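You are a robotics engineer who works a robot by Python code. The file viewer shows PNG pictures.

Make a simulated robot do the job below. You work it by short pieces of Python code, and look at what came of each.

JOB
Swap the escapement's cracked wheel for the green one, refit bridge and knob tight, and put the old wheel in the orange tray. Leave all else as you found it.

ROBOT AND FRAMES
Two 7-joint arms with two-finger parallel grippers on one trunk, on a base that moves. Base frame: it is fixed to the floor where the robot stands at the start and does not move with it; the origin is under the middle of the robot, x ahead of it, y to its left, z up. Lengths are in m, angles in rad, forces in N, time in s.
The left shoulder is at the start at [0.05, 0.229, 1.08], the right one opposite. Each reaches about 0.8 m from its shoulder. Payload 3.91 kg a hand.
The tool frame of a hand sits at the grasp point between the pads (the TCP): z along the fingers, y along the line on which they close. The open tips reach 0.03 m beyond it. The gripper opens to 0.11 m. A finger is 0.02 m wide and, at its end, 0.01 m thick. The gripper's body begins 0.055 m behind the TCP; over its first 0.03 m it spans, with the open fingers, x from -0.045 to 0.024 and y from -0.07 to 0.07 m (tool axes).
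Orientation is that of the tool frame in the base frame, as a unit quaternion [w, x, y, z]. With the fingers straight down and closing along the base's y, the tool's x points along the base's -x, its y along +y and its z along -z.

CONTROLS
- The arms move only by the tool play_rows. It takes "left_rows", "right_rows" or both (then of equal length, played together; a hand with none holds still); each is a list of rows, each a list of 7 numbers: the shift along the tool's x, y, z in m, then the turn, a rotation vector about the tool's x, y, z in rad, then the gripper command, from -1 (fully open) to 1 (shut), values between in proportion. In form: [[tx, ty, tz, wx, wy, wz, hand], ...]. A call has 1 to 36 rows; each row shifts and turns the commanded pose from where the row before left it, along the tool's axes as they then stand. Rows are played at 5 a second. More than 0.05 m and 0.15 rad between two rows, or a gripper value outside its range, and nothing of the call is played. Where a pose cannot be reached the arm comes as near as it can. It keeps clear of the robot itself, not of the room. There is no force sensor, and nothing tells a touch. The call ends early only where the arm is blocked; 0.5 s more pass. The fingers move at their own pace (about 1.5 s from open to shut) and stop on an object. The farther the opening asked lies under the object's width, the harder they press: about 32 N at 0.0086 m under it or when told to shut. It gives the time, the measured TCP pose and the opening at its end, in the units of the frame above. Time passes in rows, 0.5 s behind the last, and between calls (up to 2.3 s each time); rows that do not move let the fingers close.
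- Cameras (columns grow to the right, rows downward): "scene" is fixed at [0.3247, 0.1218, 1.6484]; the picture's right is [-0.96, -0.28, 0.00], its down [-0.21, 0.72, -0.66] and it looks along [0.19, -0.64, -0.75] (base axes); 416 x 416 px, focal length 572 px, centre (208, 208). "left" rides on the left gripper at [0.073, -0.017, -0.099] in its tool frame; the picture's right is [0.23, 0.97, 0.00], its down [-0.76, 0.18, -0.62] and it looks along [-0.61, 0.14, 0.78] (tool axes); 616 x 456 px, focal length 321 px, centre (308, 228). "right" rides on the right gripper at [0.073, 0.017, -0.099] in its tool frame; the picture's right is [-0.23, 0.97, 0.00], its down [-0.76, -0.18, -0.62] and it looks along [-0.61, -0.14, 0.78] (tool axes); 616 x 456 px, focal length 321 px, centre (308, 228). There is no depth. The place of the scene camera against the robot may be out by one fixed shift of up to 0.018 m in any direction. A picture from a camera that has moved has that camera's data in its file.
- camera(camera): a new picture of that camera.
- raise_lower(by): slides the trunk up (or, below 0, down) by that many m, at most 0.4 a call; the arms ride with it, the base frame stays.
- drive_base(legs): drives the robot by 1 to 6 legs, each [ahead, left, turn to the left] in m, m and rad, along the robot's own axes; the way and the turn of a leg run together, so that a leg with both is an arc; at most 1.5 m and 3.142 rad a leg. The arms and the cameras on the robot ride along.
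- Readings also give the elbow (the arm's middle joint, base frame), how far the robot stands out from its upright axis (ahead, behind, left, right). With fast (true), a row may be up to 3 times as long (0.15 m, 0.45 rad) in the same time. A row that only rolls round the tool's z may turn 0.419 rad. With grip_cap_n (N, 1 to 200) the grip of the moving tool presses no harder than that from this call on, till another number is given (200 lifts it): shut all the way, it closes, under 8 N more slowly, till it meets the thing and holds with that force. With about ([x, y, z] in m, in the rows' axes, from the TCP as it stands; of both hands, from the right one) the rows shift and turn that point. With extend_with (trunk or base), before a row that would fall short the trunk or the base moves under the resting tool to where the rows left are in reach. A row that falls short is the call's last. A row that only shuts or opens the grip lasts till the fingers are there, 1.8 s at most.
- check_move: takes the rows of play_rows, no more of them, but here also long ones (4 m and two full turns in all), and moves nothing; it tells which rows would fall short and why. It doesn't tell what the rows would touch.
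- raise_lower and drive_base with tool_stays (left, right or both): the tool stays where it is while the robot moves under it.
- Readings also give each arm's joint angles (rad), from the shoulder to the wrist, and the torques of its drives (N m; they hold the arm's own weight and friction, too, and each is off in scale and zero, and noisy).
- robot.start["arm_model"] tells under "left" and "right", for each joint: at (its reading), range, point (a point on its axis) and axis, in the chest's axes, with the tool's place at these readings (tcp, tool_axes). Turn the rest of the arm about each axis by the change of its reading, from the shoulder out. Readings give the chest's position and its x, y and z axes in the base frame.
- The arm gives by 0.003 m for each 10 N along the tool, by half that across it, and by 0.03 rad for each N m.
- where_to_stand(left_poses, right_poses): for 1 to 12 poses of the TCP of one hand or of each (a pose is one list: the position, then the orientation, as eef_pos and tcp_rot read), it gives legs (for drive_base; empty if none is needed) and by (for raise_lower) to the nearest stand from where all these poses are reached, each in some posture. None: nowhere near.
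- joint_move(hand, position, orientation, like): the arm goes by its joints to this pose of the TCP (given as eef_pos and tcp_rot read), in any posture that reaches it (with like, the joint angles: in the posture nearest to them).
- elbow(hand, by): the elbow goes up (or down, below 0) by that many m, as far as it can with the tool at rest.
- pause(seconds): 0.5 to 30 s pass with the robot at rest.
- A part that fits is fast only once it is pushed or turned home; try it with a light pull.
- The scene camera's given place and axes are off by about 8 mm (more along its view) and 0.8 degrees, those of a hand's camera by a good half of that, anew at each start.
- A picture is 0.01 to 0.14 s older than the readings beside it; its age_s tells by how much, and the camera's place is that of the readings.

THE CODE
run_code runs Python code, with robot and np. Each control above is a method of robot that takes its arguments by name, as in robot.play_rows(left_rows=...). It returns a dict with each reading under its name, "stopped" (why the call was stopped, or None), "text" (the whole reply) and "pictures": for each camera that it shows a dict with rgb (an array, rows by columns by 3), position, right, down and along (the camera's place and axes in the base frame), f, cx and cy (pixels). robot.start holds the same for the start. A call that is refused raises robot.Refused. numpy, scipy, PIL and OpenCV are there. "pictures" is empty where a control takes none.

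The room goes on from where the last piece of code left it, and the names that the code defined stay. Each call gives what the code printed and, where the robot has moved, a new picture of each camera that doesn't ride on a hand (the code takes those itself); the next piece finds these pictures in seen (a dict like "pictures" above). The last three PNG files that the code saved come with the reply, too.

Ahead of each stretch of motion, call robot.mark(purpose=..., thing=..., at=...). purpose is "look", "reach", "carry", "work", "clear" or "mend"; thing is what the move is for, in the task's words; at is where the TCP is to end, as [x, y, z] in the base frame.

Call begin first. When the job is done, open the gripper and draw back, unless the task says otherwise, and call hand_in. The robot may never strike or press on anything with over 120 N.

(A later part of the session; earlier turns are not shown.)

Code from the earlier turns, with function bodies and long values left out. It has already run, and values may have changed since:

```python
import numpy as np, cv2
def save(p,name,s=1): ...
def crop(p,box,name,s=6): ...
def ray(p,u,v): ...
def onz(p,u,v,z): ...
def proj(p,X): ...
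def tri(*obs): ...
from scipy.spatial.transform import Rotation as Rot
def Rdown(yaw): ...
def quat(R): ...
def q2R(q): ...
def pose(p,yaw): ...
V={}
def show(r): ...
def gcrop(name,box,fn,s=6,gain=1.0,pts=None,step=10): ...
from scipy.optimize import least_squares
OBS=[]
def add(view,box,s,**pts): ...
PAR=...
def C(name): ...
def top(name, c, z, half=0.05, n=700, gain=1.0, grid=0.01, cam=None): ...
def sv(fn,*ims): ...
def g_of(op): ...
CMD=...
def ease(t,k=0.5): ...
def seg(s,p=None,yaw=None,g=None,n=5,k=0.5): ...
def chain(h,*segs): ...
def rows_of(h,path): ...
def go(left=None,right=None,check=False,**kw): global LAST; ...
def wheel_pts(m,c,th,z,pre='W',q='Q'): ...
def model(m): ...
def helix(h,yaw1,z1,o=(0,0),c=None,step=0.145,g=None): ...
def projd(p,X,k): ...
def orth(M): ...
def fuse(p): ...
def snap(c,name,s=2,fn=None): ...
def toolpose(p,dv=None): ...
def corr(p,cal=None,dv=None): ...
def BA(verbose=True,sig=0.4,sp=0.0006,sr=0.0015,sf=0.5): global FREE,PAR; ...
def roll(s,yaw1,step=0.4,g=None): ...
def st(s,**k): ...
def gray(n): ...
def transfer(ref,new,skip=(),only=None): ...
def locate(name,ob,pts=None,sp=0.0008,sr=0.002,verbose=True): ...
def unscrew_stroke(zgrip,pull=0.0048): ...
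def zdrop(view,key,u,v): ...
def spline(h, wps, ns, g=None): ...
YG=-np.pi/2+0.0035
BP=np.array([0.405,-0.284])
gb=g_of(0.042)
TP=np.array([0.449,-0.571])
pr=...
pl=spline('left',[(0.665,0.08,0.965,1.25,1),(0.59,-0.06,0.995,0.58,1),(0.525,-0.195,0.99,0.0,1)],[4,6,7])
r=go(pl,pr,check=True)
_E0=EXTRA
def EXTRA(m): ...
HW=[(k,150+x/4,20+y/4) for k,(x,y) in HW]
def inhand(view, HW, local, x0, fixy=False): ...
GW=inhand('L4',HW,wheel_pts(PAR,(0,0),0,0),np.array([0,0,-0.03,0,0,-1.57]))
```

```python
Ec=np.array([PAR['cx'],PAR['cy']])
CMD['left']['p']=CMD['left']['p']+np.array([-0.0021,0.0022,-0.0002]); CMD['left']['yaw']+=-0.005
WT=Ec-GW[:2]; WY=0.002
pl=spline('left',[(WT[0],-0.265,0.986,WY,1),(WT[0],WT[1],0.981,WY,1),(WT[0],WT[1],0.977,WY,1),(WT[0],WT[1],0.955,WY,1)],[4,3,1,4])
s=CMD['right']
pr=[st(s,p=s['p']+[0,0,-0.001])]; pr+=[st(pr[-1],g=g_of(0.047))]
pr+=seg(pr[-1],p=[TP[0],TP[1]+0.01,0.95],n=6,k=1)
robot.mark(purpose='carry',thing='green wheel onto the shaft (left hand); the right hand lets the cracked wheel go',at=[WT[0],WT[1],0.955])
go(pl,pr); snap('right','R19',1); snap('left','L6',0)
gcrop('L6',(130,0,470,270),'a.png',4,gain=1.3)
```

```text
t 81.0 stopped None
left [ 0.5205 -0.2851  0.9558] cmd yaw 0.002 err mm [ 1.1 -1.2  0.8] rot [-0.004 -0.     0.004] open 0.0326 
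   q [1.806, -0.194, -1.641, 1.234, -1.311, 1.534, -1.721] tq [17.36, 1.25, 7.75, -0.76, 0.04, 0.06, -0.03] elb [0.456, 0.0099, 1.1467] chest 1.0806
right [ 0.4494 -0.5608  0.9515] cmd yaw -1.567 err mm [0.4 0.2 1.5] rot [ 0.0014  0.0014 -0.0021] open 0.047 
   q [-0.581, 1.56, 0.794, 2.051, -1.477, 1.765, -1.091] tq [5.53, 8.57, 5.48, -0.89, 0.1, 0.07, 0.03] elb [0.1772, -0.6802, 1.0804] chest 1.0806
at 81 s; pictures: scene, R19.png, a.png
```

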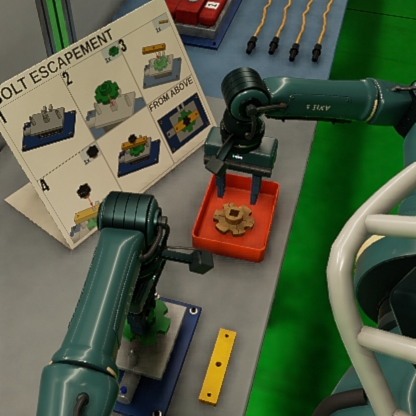

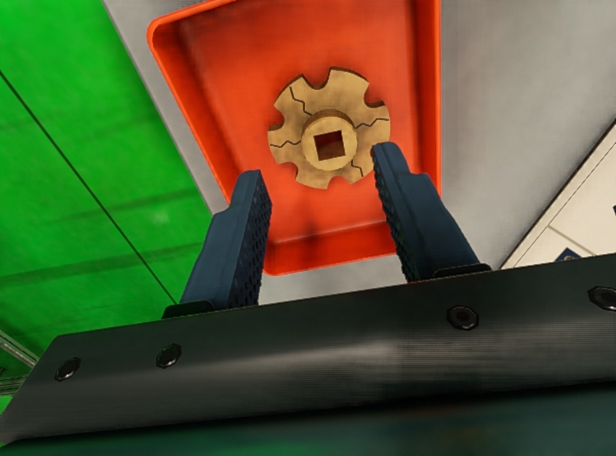

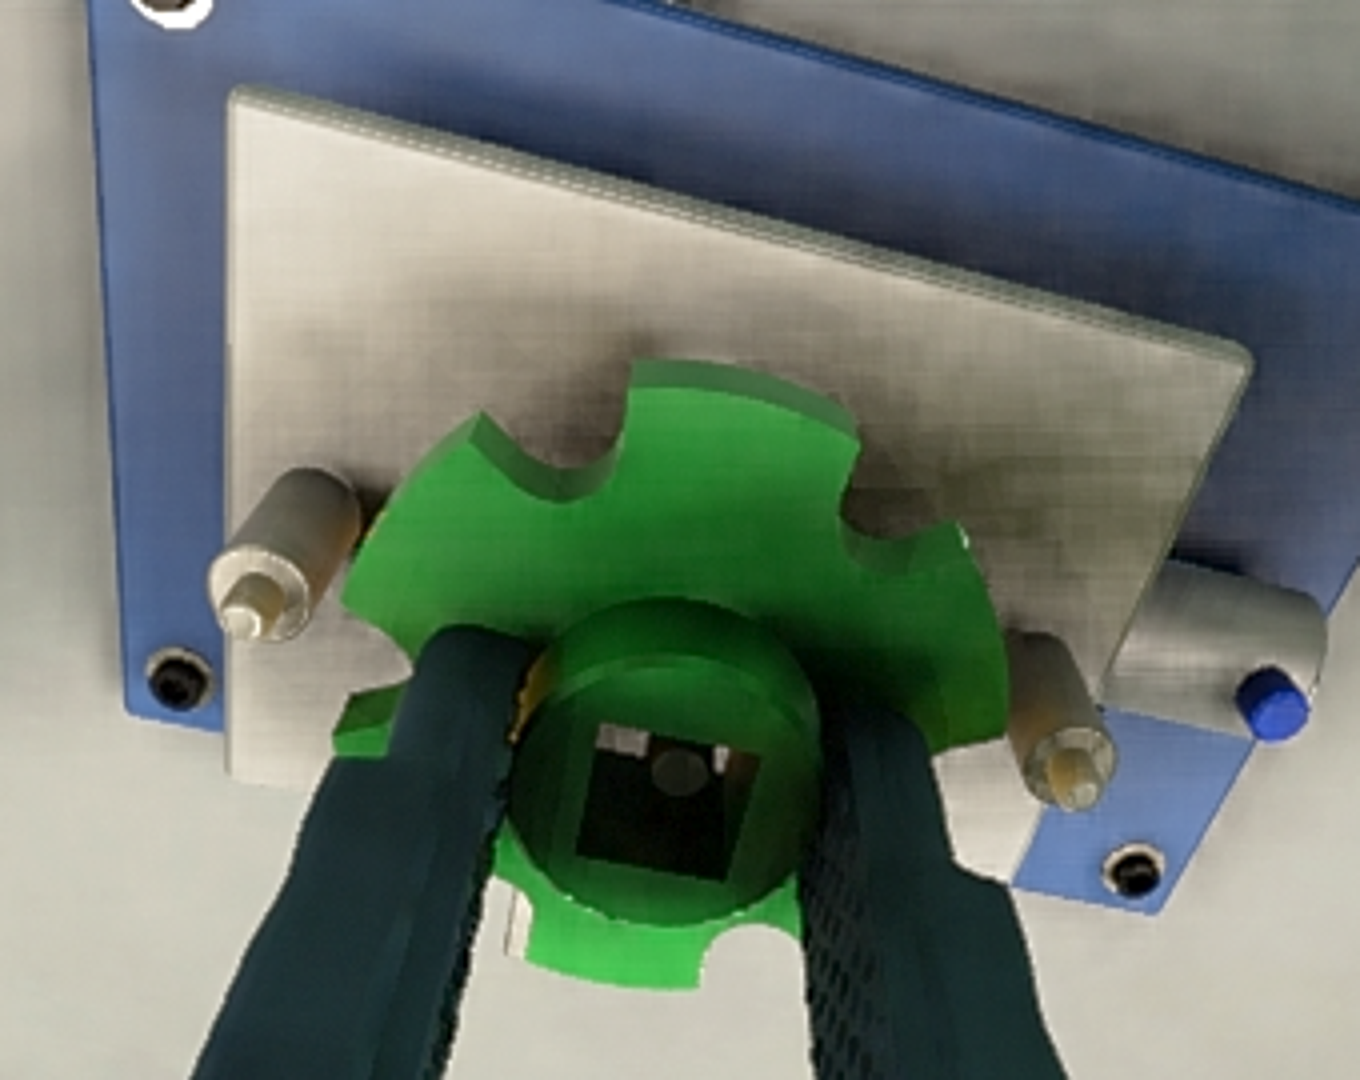

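```python
add('L6',(130,0),4,Pnm=(232,98),Pnp=(1250,365),Pfm=(230,777),Sfm=(179,678),Sfp=(1134,872),Afm=(128,714),Afp=(1160,913),pinm=(239,622),postm=(259,593),postp=(1070,767),pinp=(1083,793),blue=(1279,715),stud=(679,772),G1=(509,954))
BA(verbose=False)
ob=[o for o in OBS if o[0]=='L6']; P_,R_=locate('L6',ob)
pts=model(PAR); print([(o[1],(proj(C('L6'),pts[o[1]])-o[2:]).round(1)) for o in ob])
GW=inhand('L4',HW,wheel_pts(PAR,(0,0),0,0),GW)
def wheel_state(P_,R_):
    F=R_@np.diag([-1.,1,-1]); Rw=F@Rot.from_rotvec(GW[3:]).as_matrix(); c=P_+F@GW[:3]; b=c+Rw@[0,0,-0.0085]
    print('wheel bottom centre',b,'offset mm',((b[:2]-[PAR['cx'],PAR['cy']])*1000).round(2),'axis',Rw[:2,2],'yaw err',np.arctan2(Rw[1,0],Rw[0,0])+np.pi/2-PAR['yaw'])
    return b
b=wheel_state(P_,R_)
```

```text
L6 true [ 0.5199 -0.2849  0.9549] minus cmd mm [ 0.49 -0.98 -0.11] rot [-0.0056  0.0016  0.0039] rms 0.4127405426463859 14
[('Pnm', array([ 0.1, -0.3])), ('Pnp', array([ 0. , -0.4])), ('Pfm', array([-0. ,  0.3])), ('Sfm', array([1.3, 0.4])), ('Sfp', array([-0. , -0.7])), ('Afm', array([ 0.1, -0.2])), ('Afp', array([-0.5,  0.3])), ('pinm', array([ 0.4, -0.2])), ('postm', array([-0.1,  0.2])), ('postp', array([ 0. , -0.6])), ('pinp', array([-0. ,  0.7])), ('blue', array([-0.,  0.])), ('stud', array([-0.1,  0.1])), ('G1', array([-0.8,  0.4]))]
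in hand [ 0.      0.0002 -0.0304  0.0061 -0.0061 -1.5698] sd [0.0001 0.0001 0.0002 0.0045 0.0042 0.0019] rms 0.3026516079242681
wheel bottom centre [ 0.5199 -0.285   0.916 ] offset mm [ 0.45 -1.2 ] axis [-0.0062  0.0055] yaw err 0.003557104001312114
at 81 s; pictures: none, as the robot has not moved
```

```python
s=CMD['left']
tgt=s['p']+np.array([-0.00045,0.0011,0]); tgt[2]=0.9455
pl=[st(s,p=[tgt[0],tgt[1],0.953],yaw=s['yaw']-0.003)]; pl+=seg(pl[-1],p=tgt,n=2)
robot.mark(purpose='carry',thing='green wheel onto the shaft',at=[float(x) for x in tgt])
go(pl); snap('left','L7',0)
ob=transfer('L6','L7',skip=('stud','G1')); P_,R_=locate('L7',ob); b=wheel_state(P_,R_)
pts=model(PAR); print([(o[1],(proj(C('L7'),pts[o[1]])-o[2:]).round(1)) for o in ob])
gcrop('L7',(130,0,470,270),'a.png',3,gain=1.3,pts=[o[2:] for o in ob])
```

```text
t 81.9 stopped None
left [ 0.5201 -0.2837  0.9467] cmd yaw -0.001 err mm [ 1.2 -0.9  1.2] rot [-0.004  0.     0.005] open 0.0326 
   q [1.792, -0.188, -1.653, 1.248, -1.321, 1.52, -1.716] tq [17.86, 1.7, 7.79, -0.54, 0.03, 0.05, -0.01] elb [0.4549, 0.0103, 1.1443] chest 1.0806
L7 true [ 0.5194 -0.2833  0.9456] minus cmd mm [ 0.43 -0.46  0.08] rot [-0.0053  0.0017  0.0062] rms 0.48937781939151553 12
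wheel bottom centre [ 0.5194 -0.2833  0.9067] offset mm [-0.06  0.42] axis [-0.0061  0.0053] yaw err 0.0028026229063898484
[('Pnm', array([-0.2, -0.4])), ('Pnp', array([ 0.1, -0.5])), ('Pfm', array([-0.4,  0.4])), ('Sfm', array([1.3, 0.4])), ('Sfp', array([ 0. , -0.5])), ('Afm', array([ 0. , -0.3])), ('Afp', array([-0.4,  0.3])), ('pinm', array([-0.,  0.])), ('postm', array([0.7, 0.2])), ('postp', array([ 0.2, -0.8])), ('pinp', array([-0.2,  1. ])), ('blue', array([-0.5,  0.1]))]
at 82 s; pictures: scene, a.png
```

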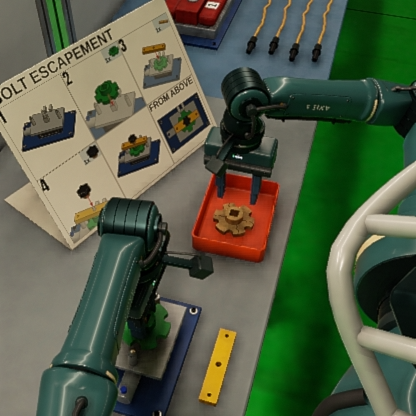

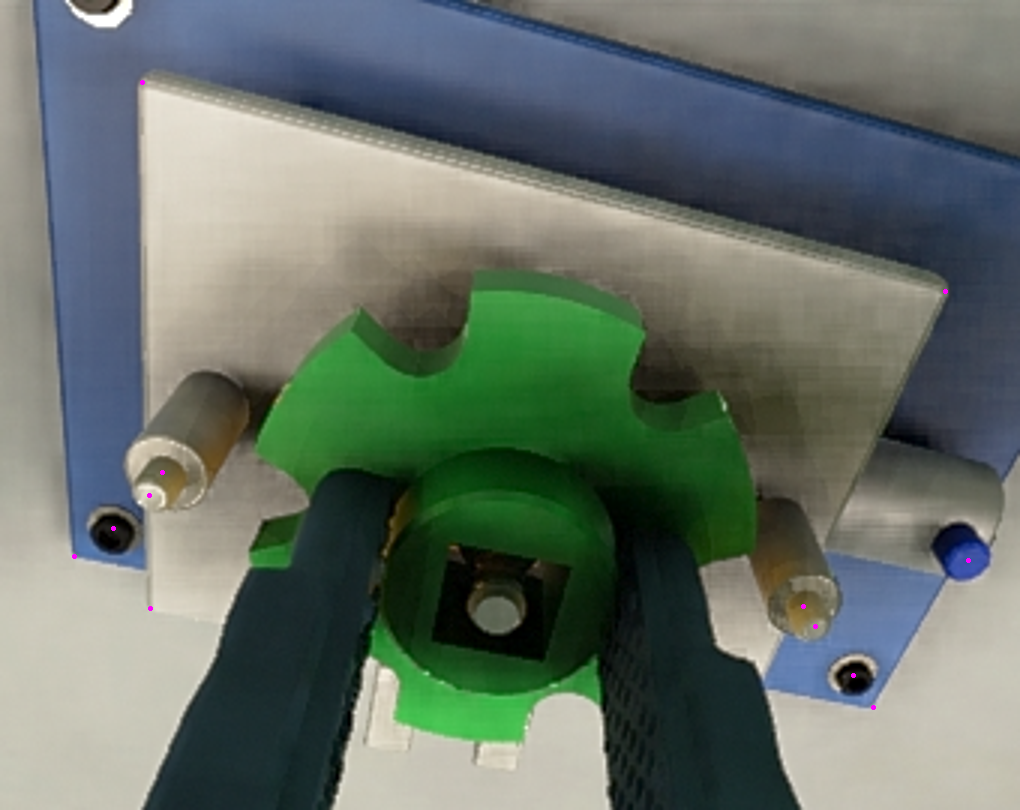

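```python
s=CMD['left']; xy=s['p'][:2]+[0.0,-0.0003]
robot.mark(purpose='work',thing='green wheel (press home on the shaft)',at=[xy[0],xy[1],0.923])
r=go(chain('left',dict(p=[xy[0],xy[1],0.936],yaw=s['yaw']-0.002,n=3,k=0)))
if r['left_eef_pos'][2]<0.9392:
    r=go(chain('left',dict(p=[xy[0],xy[1],0.9225],n=4,k=0.3)))
snap('left','L8',0)
ob=transfer('L6','L8',skip=('stud','G1')); P_,R_=locate('L8',ob); b=wheel_state(P_,R_)
gcrop('L8',(100,0,500,300),'a.png',3,gain=1.3,pts=[o[2:] for o in ob])
```

```text
t 82.9 stopped None
left [ 0.5197 -0.2843  0.9357] cmd yaw -0.003 err mm [ 0.8 -1.2 -0.3] rot [ 0.002  0.002 -0.001] open 0.0326 
   q [1.777, -0.194, -1.667, 1.244, -1.333, 1.511, -1.723] tq [17.41, 1.18, 7.57, -0.31, 0.14, 0.12, -0.09] elb [0.4555, 0.0098, 1.1398] chest 1.0806
t 83.9 stopped None
left [ 0.5197 -0.2833  0.9255] cmd yaw -0.003 err mm [ 0.8 -0.2  3. ] rot [ 0.002  0.002 -0.001] open 0.0326 
   q [1.759, -0.194, -1.681, 1.248, -1.346, 1.496, -1.721] tq [12.8, 0.42, 5.11, -0.15, 0.23, 0.18, -0.08] elb [0.4568, 0.0071, 1.136] chest 1.0808
L8 true [ 0.52   -0.2838  0.9254] minus cmd mm [ 1.1  -0.7   2.89] rot [ 0.002   0.0029 -0.0003] rms 1.8356760213822239 12
wheel bottom centre [ 0.52   -0.2836  0.8865] offset mm [0.56 0.17] axis [-0.0048 -0.0019] yaw err -0.005702077293560462
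at 84 s; pictures: scene, a.png
```

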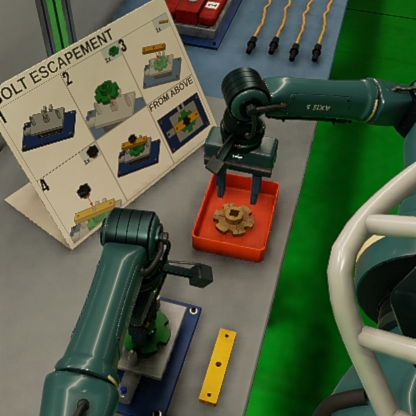

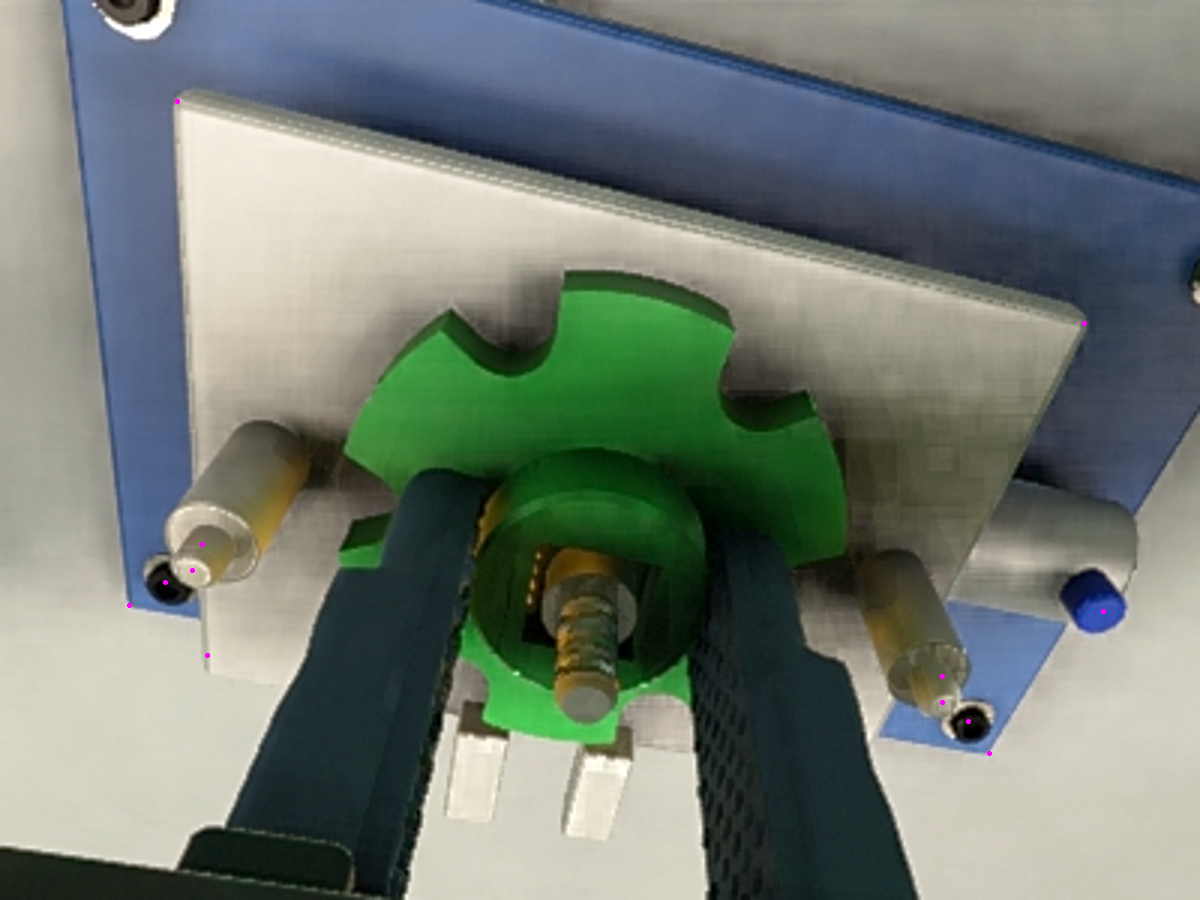

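```python
CMD['right']['p']=CMD['right']['p']+np.array([0.0002,0.0002,0.0008])
s=CMD['left']; gl=g_of(0.047)
pl=[st(s,p=[s['p'][0],s['p'][1],0.9255])]; pl+=[st(pl[-1],g=gl)]
CM=dict(s); CMD['left']=pl[-1]
pl+=spline('left',[(s['p'][0],s['p'][1],0.97,0,gl),(0.516,-0.22,1.025,-0.2,gl),(0.51,-0.06,1.06,-0.6,gl)],[3,3,6]); CMD['left']=CM
pr=[dict(CMD['right'])]*7+spline('right',[(0.42,-0.43,0.955,YG,gb),(BP[0],-0.30,0.935,YG,gb),(BP[0],BP[1],0.90,YG,gb),(BP[0],BP[1],0.8712,YG,gb)],[5,4,3,4])
print(np.abs(np.array(rows_of('right',pr))).max(0),np.abs(np.array(rows_of('left',pl))).max(0))
r=go(pl,pr,check=True)
if 'every row' in r['text']:
    robot.mark(purpose='reach',thing='bridge (right hand); the left hand lets the green wheel go and draws back',at=[BP[0],BP[1],0.8712])
    go(pl,pr); snap('right','R20',0); snap('left','L9',2); gcrop('R20',(170,0,470,300),'a.png',4)
```

```text
[0.0401 0.0075 0.0133 0.     0.     0.     0.2364] [0.0147 0.0325 0.0208 0.     0.     0.087  1.    ]
every row is in reach
t 89.2 stopped None
left [ 0.5105 -0.0609  1.0601] cmd yaw -0.600 err mm [ 0.5 -0.9  0.1] rot [-0.0006 -0.0019  0.0033] open 0.0464 
   q [1.93, 0.499, -1.452, 1.78, -1.197, 1.778, -2.395] tq [16.3, 0.02, 7.78, -1.23, 0.12, 0.16, -0.06] elb [0.4243, 0.2228, 1.1815] chest 1.0803
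right [ 0.4052 -0.285   0.8709] cmd yaw -1.567 err mm [ 0.2 -1.  -0.3] rot [-0.      0.0028 -0.0021] open 0.0422 
   q [-0.986, 2.494, 0.887, 2.4, -1.454, 1.04, -0.014] tq [9.54, 1.07, 3.75, -0.99, -0.03, 0.01, 0.09] elb [0.3828, -0.5401, 1.2115] chest 1.0803
at 89 s; pictures: scene, L9.png, a.png
```

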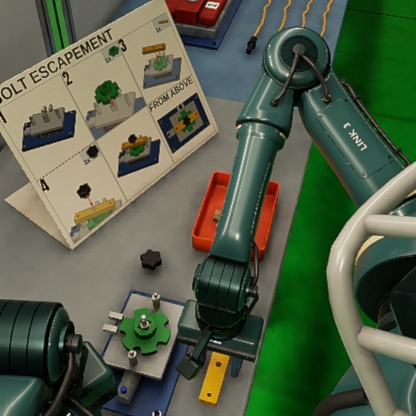

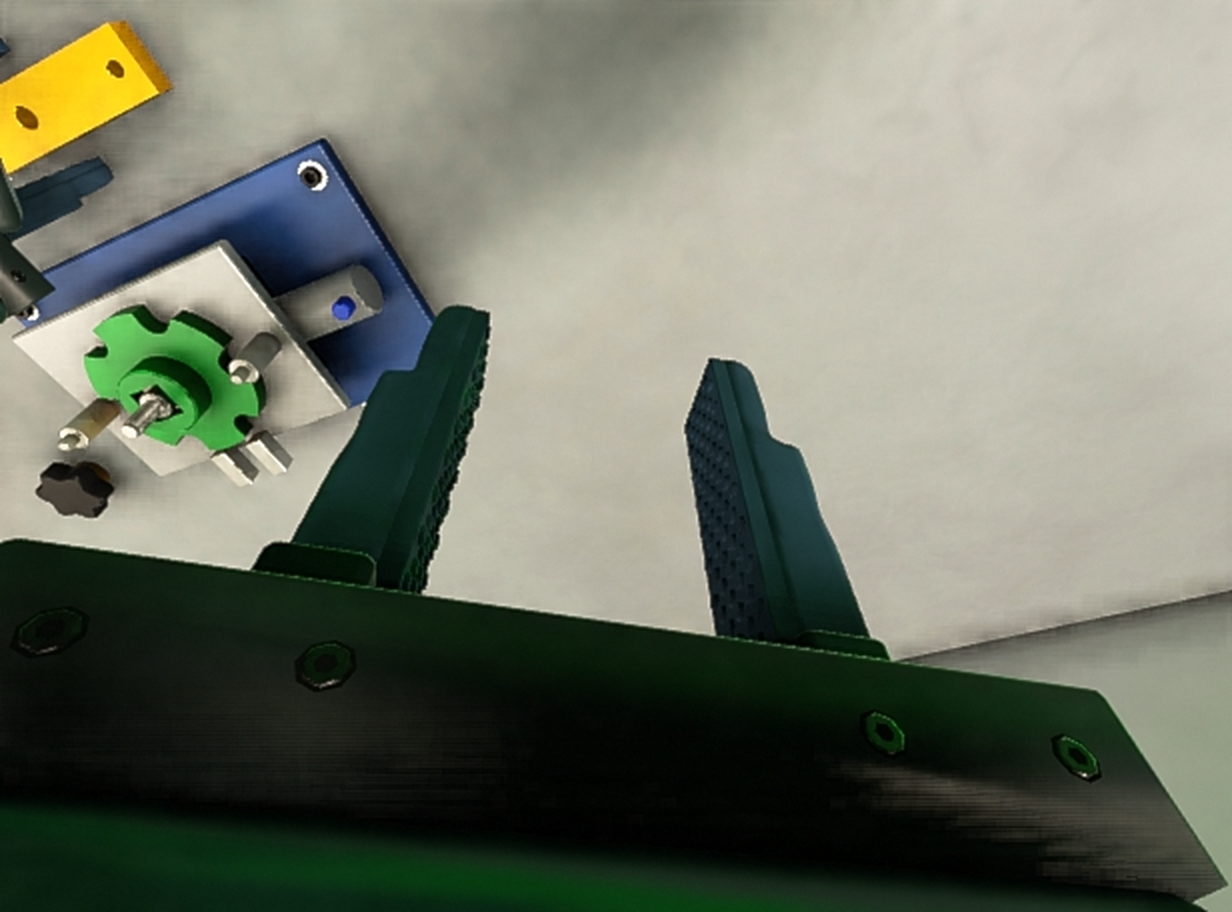

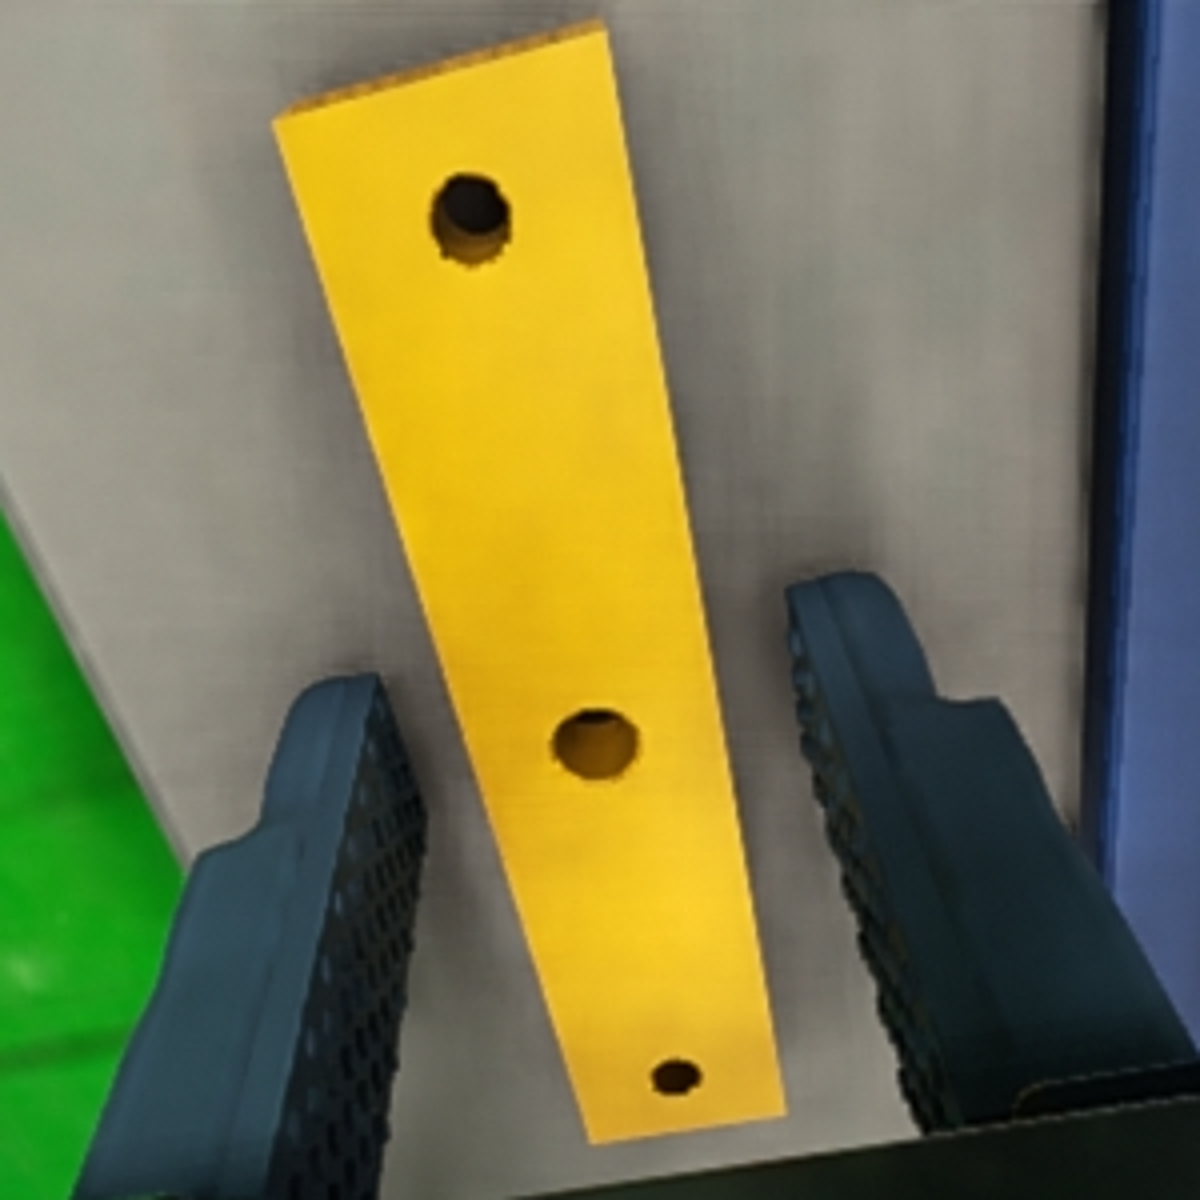

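```python
m=PAR
BL={'Hp':(0,m['hd'],0),'Hm':(0,-m['hd'],0),'Hc':(0,0,0),'Bnp':(-m['aB'],m['bB'],0),'Bfp':(m['aB'],m['bB'],0),'Bnm':(-m['aB'],-m['bB'],0),'Bfm':(m['aB'],-m['bB'],0)}
HB=[(k,170+x/4,y/4) for k,(x,y) in dict(Hp=(471,219),Hc=(595,744),Hm=(676,1077),Bnp=(273,122),Bfp=(608,30),Bnm=(591,1144),Bfm=(787,1114)).items()]
GB=inhand('R20',HB,BL,np.array([0,0,-0.018,0,0,1.57]))
off=(Rdown(YG)@np.diag([-1.,1,-1])@np.array([GB[0],0,0]))[:2]; print(off)
BT=Ec-off
s=CMD['right']; pr=[st(s,g=1.0)]; CM=dict(s); CMD['right']=pr[0]
pr+=spline('right',[(BP[0],BP[1],0.90,YG,1),(0.417,BP[1],0.955,YG,1),(0.47,BT[1],0.98,YG,1),(BT[0],BT[1],0.976,YG,1),(BT[0],BT[1],0.9655,YG,1)],[3,3,3,3,2]); CMD['right']=CM
robot.mark(purpose='carry',thing='bridge onto its pins',at=[BT[0],BT[1],0.9655])
go(None,pr); snap('right','R21',0); snap('left','L10',0); gcrop('R21',(170,0,470,300),'a.png',4); gcrop('L10',(0,100,220,280),'b.png',5)
```

```text
in hand [-0.0008  0.     -0.0194 -0.0016  0.0014  1.5721] sd [0.0001 0.0001 0.0003 0.0069 0.0066 0.0012] rms 0.27648851455392504
[-0.      0.0008]
t 93.0 stopped None
right [ 0.5207 -0.2845  0.9647] cmd yaw -1.567 err mm [ 1.3  0.1 -0.8] rot [-0.      0.0028 -0.0021] open 0.0249 
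   q [-0.918, 2.515, 1.026, 1.948, -1.117, 1.288, -0.463] tq [11.17, 0.44, 5.12, -2.93, 0.01, 0.0, -0.01] elb [0.3764, -0.5378, 1.2303] chest 1.081
at 93 s; pictures: scene, a.png, b.png
```

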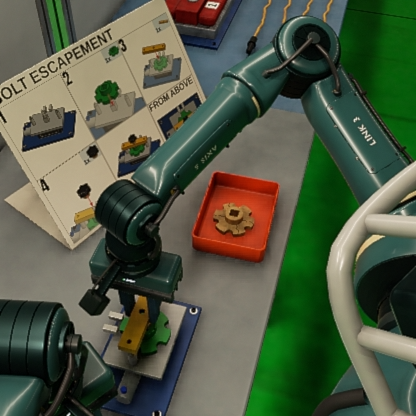

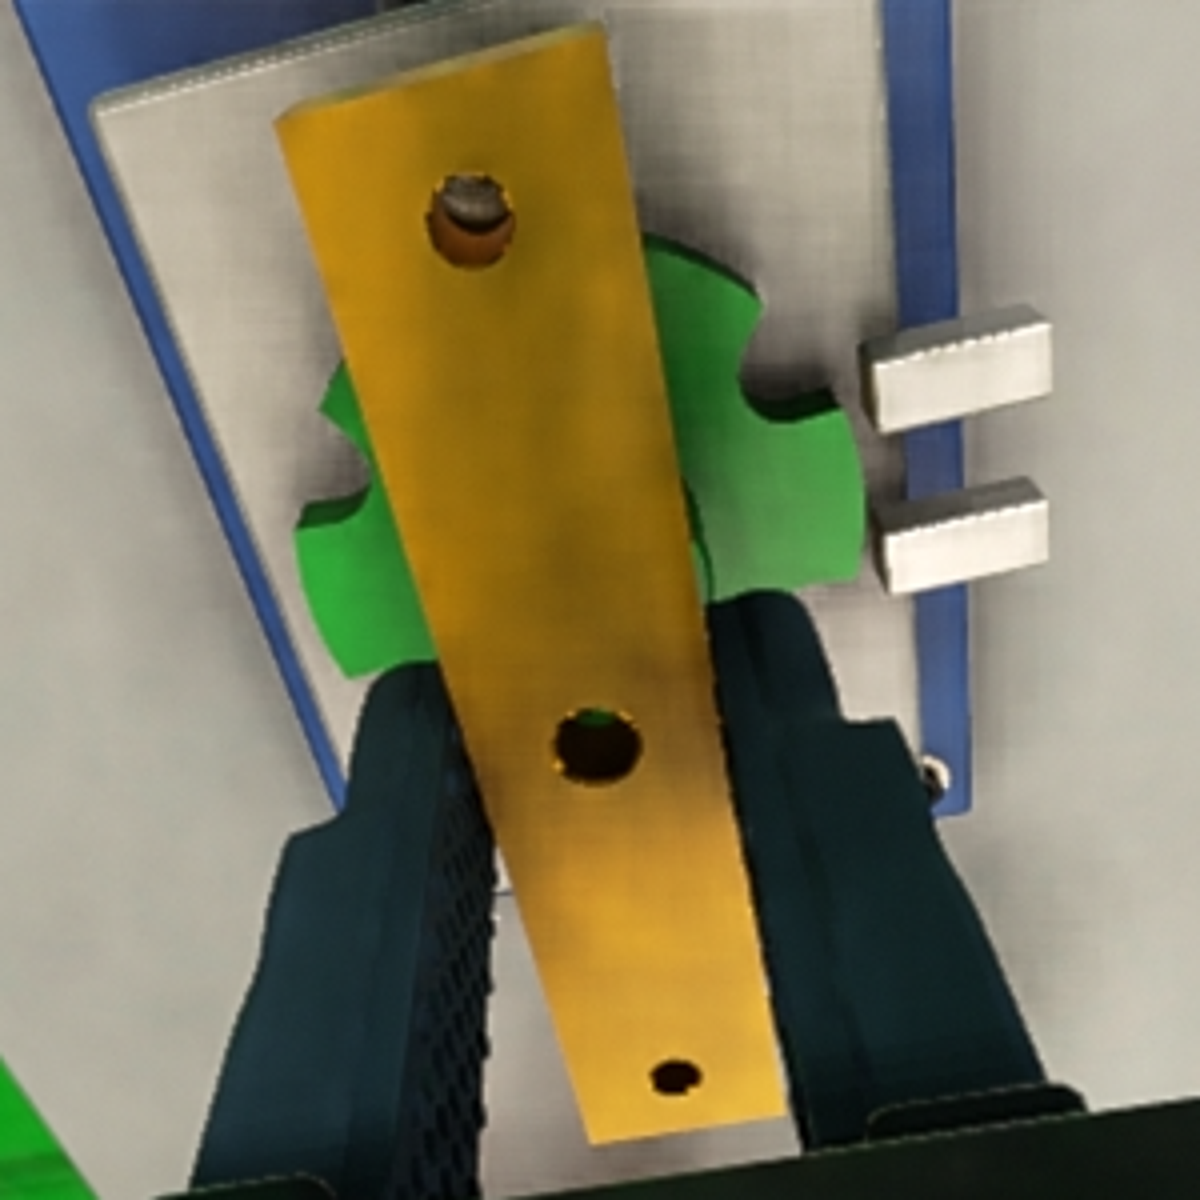

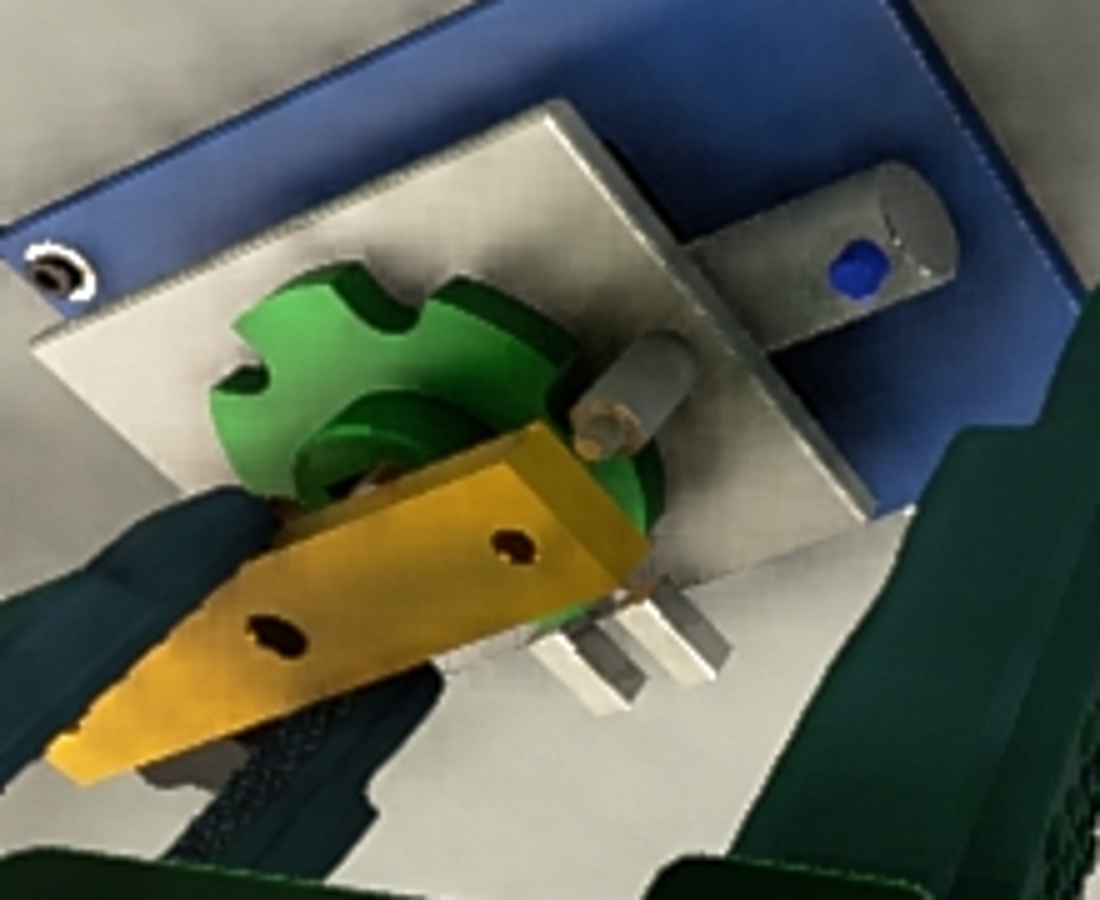

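```python
ob=[('R21',k,170+x/4,y/4) for k,(x,y) in dict(Pnp=(92,113),G4=(1052,323),G3=(1051,392),G2=(1049,499),G1=(1047,559),Afm=(970,811),O2a=(318,408),O2b=(295,529),O3a=(349,679),O0b=(763,305),O0a=(841,407),O5b=(857,577)).items()]
P_,R_=locate('R21',ob)
pts=model(PAR); print([(o[1],(proj(C('R21'),pts[o[1]])-o[2:]).round(1)) for o in ob])
HB=[(k,170+x/4,y/4) for k,(x,y) in dict(Hp=(471,220),Hc=(596,745),Hm=(676,1077),Bnp=(274,124),Bfp=(606,31),Bnm=(592,1145),Bfm=(786,1114)).items()]
GB=inhand('R21',HB,BL,GB)
def bridge_state(P_,R_):
    F=R_@np.diag([-1.,1,-1]); Rw=F@Rot.from_rotvec(GB[3:]).as_matrix(); c=P_+F@GB[:3]; b=c+Rw@[0,0,-0.012]
    print('bridge bottom centre',b,'offset mm',((b[:2]-[PAR['cx'],PAR['cy']])*1000).round(2),'axis',Rw[:2,2],'yaw err',np.arctan2(Rw[1,0],Rw[0,0])-PAR['yaw']); return b
b=bridge_state(P_,R_)
print(PAR['zPost'],PAR['zPin'],PAR['zS'])
```

```text
R21 true [ 0.5207 -0.2846  0.9658] minus cmd mm [ 1.24 -0.04  0.29] rot [-0.0005  0.0022 -0.0025] rms 0.3355591741575675 12
[('Pnp', array([0.2, 0.1])), ('G4', array([-0.2,  0.1])), ('G3', array([-0.1, -0. ])), ('G2', array([0. , 0.8])), ('G1', array([0.3, 0.3])), ('Afm', array([-0.2,  0.2])), ('O2a', array([-0.1,  0.1])), ('O2b', array([-0.1,  0.1])), ('O3a', array([0.1, 0.1])), ('O0b', array([-0.1, -0.8])), ('O0a', array([ 0.3, -0.4])), ('O5b', array([-0.1, -0.8]))]
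in hand [-0.0007 -0.     -0.0196 -0.0055  0.0015  1.5729] sd [0.0001 0.0001 0.0003 0.007  0.0065 0.0011] rms 0.18903756469559865
bridge bottom centre [ 0.5205 -0.284   0.9342] offset mm [ 1.09 -0.22] axis [0.0067 0.0031] yaw err -0.00024791856084746934
0.9116935767491794 0.9189369541017844 0.9321303689481509
at 93 s; pictures: none, as the robot has not moved
```

```python
s=CMD['right']; xy=s['p'][:2]+[-0.0011,0.0002]
robot.mark(purpose='work',thing='bridge (press home on its pins)',at=[xy[0],xy[1],0.9395])
pr=[st(s,p=[xy[0],xy[1],0.9648])]; pr+=seg(pr[-1],p=[xy[0],xy[1],0.957],n=3,k=0)
r=go(None,pr)
if r['right_eef_pos'][2]<0.960:
    r=go(None,chain('right',dict(p=[xy[0],xy[1],0.9395],n=6,k=0.2)))
snap('right','R22',0); snap('left','L11',0); gcrop('R22',(170,0,470,300),'a.png',4); gcrop('L11',(0,100,220,280),'b.png',5)
```

```text
t 94.0 stopped None
right [ 0.5179 -0.2845  0.9582] cmd yaw -1.567 err mm [-0.4 -0.1  1.2] rot [-0.0014  0.0042 -0.0035] open 0.0249 
   q [-0.927, 2.517, 1.016, 1.958, -1.133, 1.269, -0.454] tq [11.13, 1.54, 5.15, -2.95, 0.03, 0.0, 0.05] elb [0.3761, -0.5377, 1.2284] chest 1.081
t 95.4 stopped None
right [ 0.5197 -0.2846  0.9435] cmd yaw -1.567 err mm [ 1.4 -0.2  4. ] rot [-0.      0.0028 -0.0035] open 0.0249 
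   q [-0.96, 2.517, 1.011, 1.967, -1.169, 1.248, -0.438] tq [8.22, 2.14, 3.28, -2.41, 0.05, -0.33, 0.0] elb [0.3856, -0.5366, 1.2215] chest 1.0786
at 95 s; pictures: scene, a.png, b.png
```

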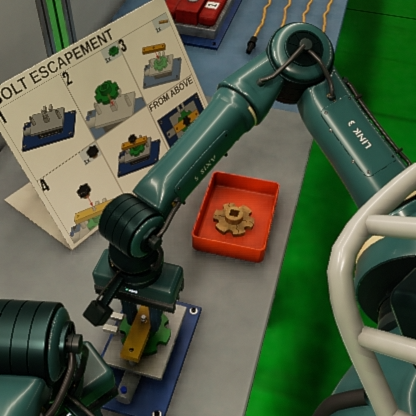

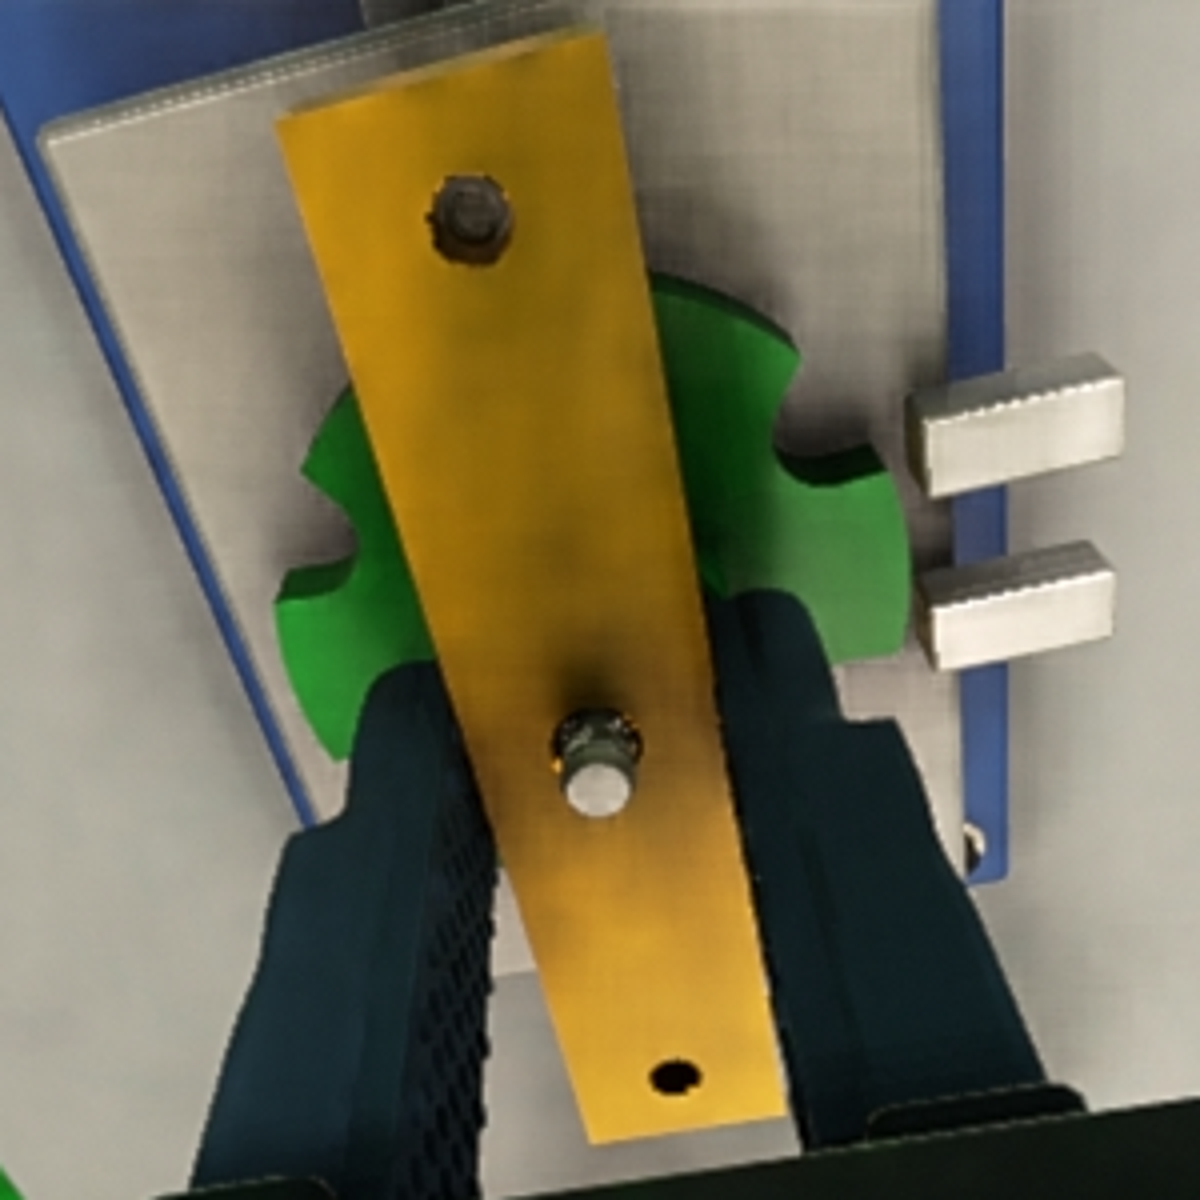

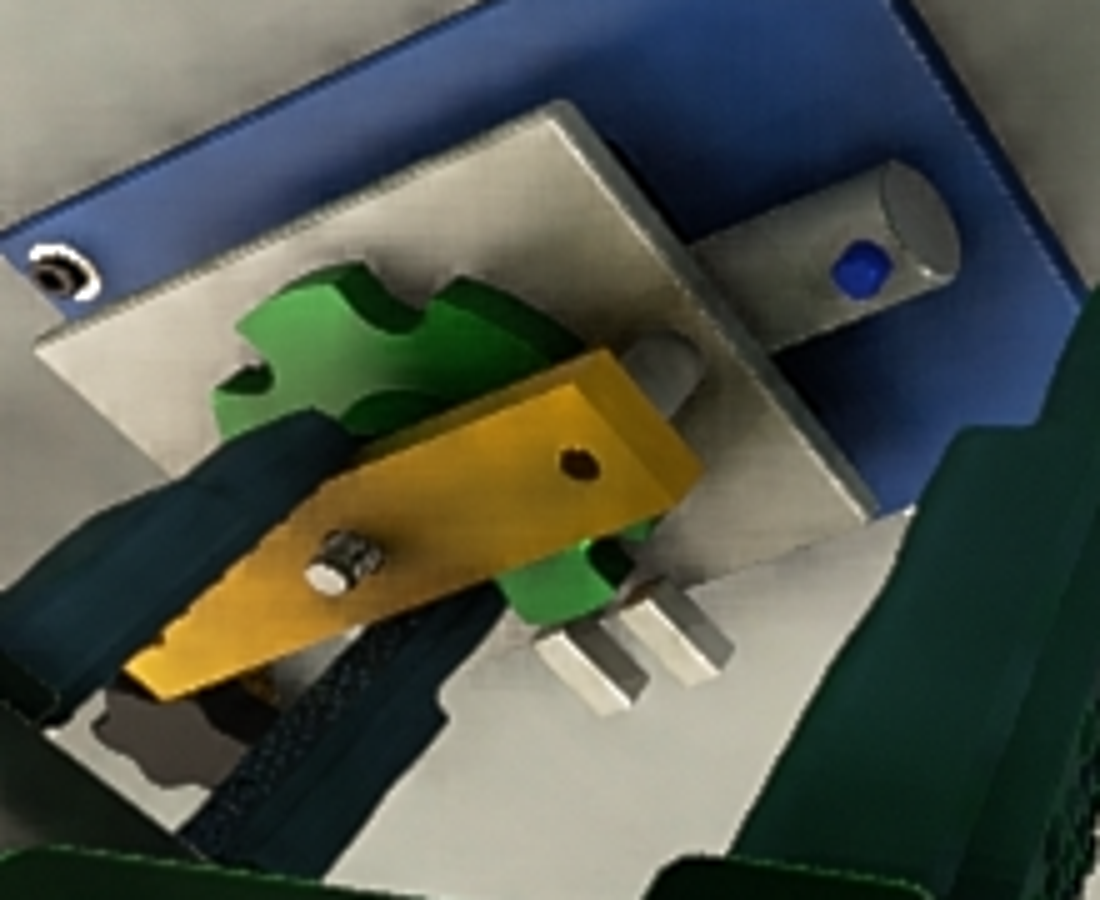

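```python
ob=[('R22',k,170+x/4,y/4) for k,(x,y) in dict(Pnp=(42,146),G4=(1125,377),G3=(1123,454),G2=(1115,570),G1=(1111,635),Afm=(1006,880),O2a=(301,471),O2b=(275,603),O3a=(336,761),O0b=(801,357),O0a=(888,471),O5b=(905,654),stud=(597,790)).items()]
P_,R_=locate('R22',ob); b=bridge_state(P_,R_)
pts=model(PAR); print([(o[1],(proj(C('R22'),pts[o[1]])-o[2:]).round(1)) for o in ob])
ob=[('L11',k,x/5,100+y/5) for k,(x,y) in dict(Pnp=(551,117),Pnm=(36,350),Pfp=(868,522),Snm=(66,272),blue=(853,277),G3=(688,686),G4=(719,676),G1=(603,716),G2=(634,707)).items()]
locate('L11',ob)
for k,(x,y) in dict(Hp=(579,464),Bnp=(574,385),Bfp=(681,503),Bfm=(163,701)).items(): print(k,zdrop('L11',k,x/5,100+y/5),(proj(C('L11'),pts[k])-(x/5,100+y/5)).round(1))
```

```text
R22 true [ 0.5195 -0.2843  0.9434] minus cmd mm [1.15 0.09 3.94] rot [ 0.0001  0.0014 -0.0031] rms 0.48187812295184485 13
bridge bottom centre [ 0.5194 -0.2836  0.9118] offset mm [-0.08  0.13] axis [0.0059 0.0024] yaw err -0.0009073645230327555
[('Pnp', array([ 0.4, -0.4])), ('G4', array([-0.1,  0.4])), ('G3', array([-0.4, -0.1])), ('G2', array([0.2, 0.8])), ('G1', array([0.5, 0.1])), ('Afm', array([0.1, 0. ])), ('O2a', array([-0.4,  0.4])), ('O2b', array([ 0., -0.])), ('O3a', array([0.3, 0.4])), ('O0b', array([-0.2, -0.4])), ('O0a', array([-0.2, -0.6])), ('O5b', array([-1.4, -1. ])), ('stud', array([0.5, 0.3]))]
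L11 true [ 0.5097 -0.0605  1.0612] minus cmd mm [-0.26 -0.46  1.24] rot [-0.0004 -0.0034  0.0035] rms 0.31832705246391235 9
Hp 0.9241553929935402 [0.4 0.1]
Bnp 0.9243241092409571 [-0.2 -0.5]
Bfp 0.9231984835855293 [-0.2  0.6]
Bfm 0.9244505037982054 [ 0.5 -0.2]
at 95 s; pictures: none, as the robot has not moved
```

```python
kt=[onz(C('R12'),u/2,v/2,0.8648) for u,v in[(621,231),(648,363)]]; print(kt,(kt[0]+kt[1])/2)
KP=np.array([0.568,-0.4352])
s=CMD['right']; gk=g_of(0.05)
pr=[st(s,p=[s['p'][0]+0.0008,s['p'][1],0.9432])]; pr+=[st(pr[-1],g=gk)]; CM=dict(s); CMD['right']=pr[-1]
pr+=spline('right',[(Ec[0],Ec[1],0.975,YG,gk),(0.538,-0.345,0.99,-0.95,gk),(0.564,-0.425,0.96,-0.25,gk),(KP[0],KP[1],0.915,0,gk),(KP[0],KP[1],0.8786,0,gk)],[3,6,6,3,4]); CMD['right']=CM
print(np.abs(np.array(rows_of('right',pr))).max(0))
robot.mark(purpose='reach',thing='knob',at=[KP[0],KP[1],0.8786])
go(None,pr); snap('right','R23',0); snap('left','L12',0); gcrop('R23',(220,90,420,260),'a.png',5,gain=1.6); gcrop('L12',(0,100,220,280),'b.png',4)
```

```text
[array([ 0.5494, -0.4348,  0.8648]), array([ 0.5856, -0.4356,  0.8648])] [ 0.5675 -0.4352  0.8648]
[0.0148 0.0098 0.0174 0.     0.     0.1356 1.    ]
t 100.9 stopped None
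right [ 0.569  -0.4373  0.88  ] cmd yaw 0.000 err mm [ 1.  -2.1  1.4] rot [ 0.002  0.004 -0.002] open 0.0502 
   q [-0.977, 2.271, 0.724, 1.789, -1.257, 1.152, -2.449] tq [11.12, 3.69, 5.39, -2.37, 0.07, 0.09, 0.04] elb [0.3426, -0.5999, 1.1856] chest 1.0804
at 101 s; pictures: scene, a.png, b.png
```

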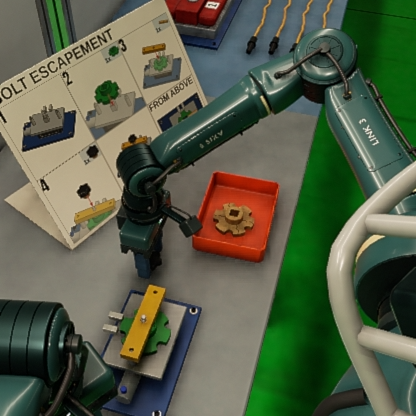

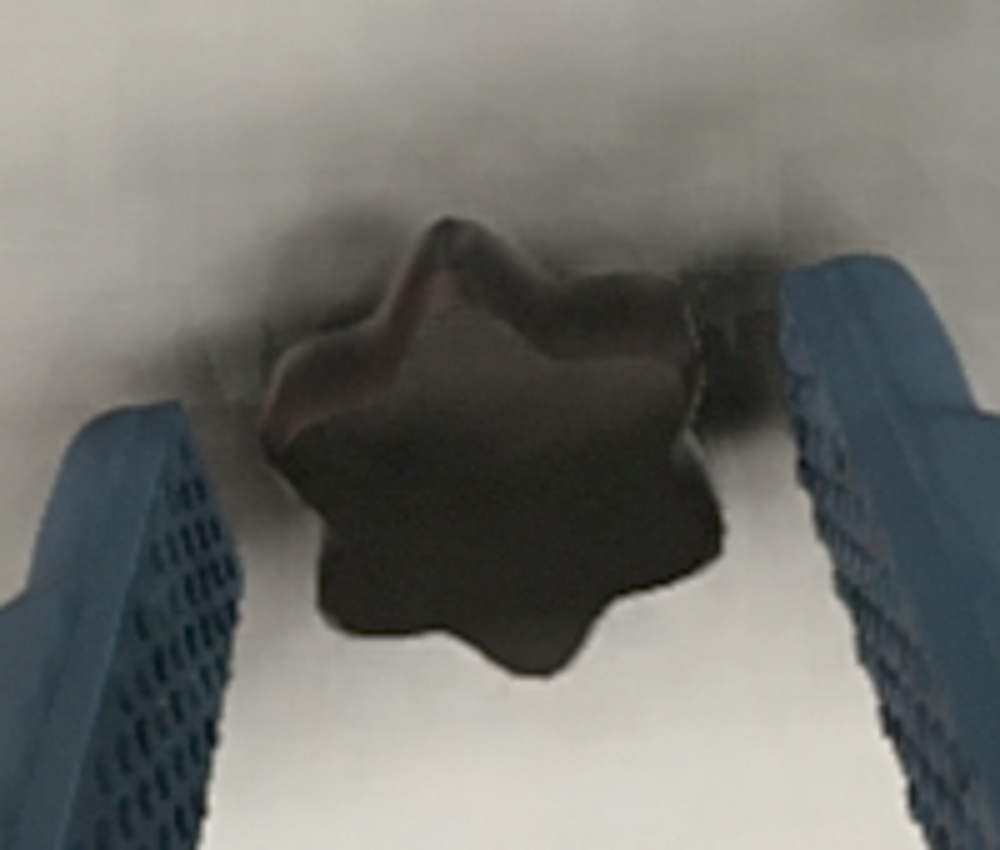

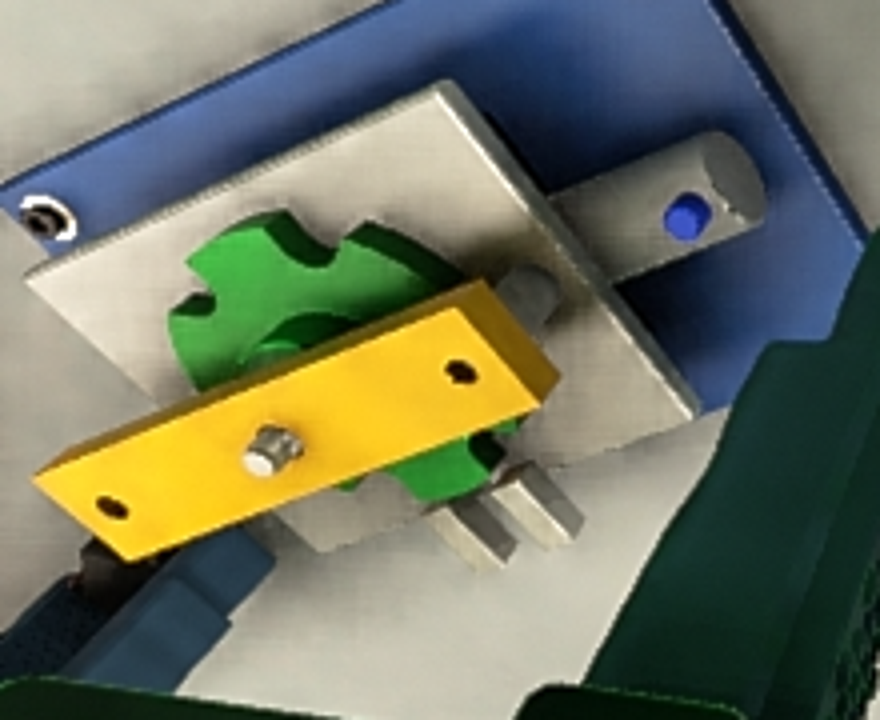

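```python
P_,R_=locate('R23',transfer('R11','R23'))
p=C('R23'); k=(onz(p,220+540/5,90+678/5,0.8645)+onz(p,220+452/5,90+312/5,0.8648))/2; print(k,k-P_)
sv('a.png',top('R23',P_,0.8648,0.03,n=600,gain=2.2))
```

```text
R23 true [ 0.5689 -0.4361  0.8794] minus cmd mm [ 0.87 -0.88  0.84] rot [ 0.003   0.0041 -0.0034] rms 0.3822086169880704 2
[ 0.5678 -0.4358  0.8647] [-0.001   0.0003 -0.0148]
at 101 s; pictures: a.png
```

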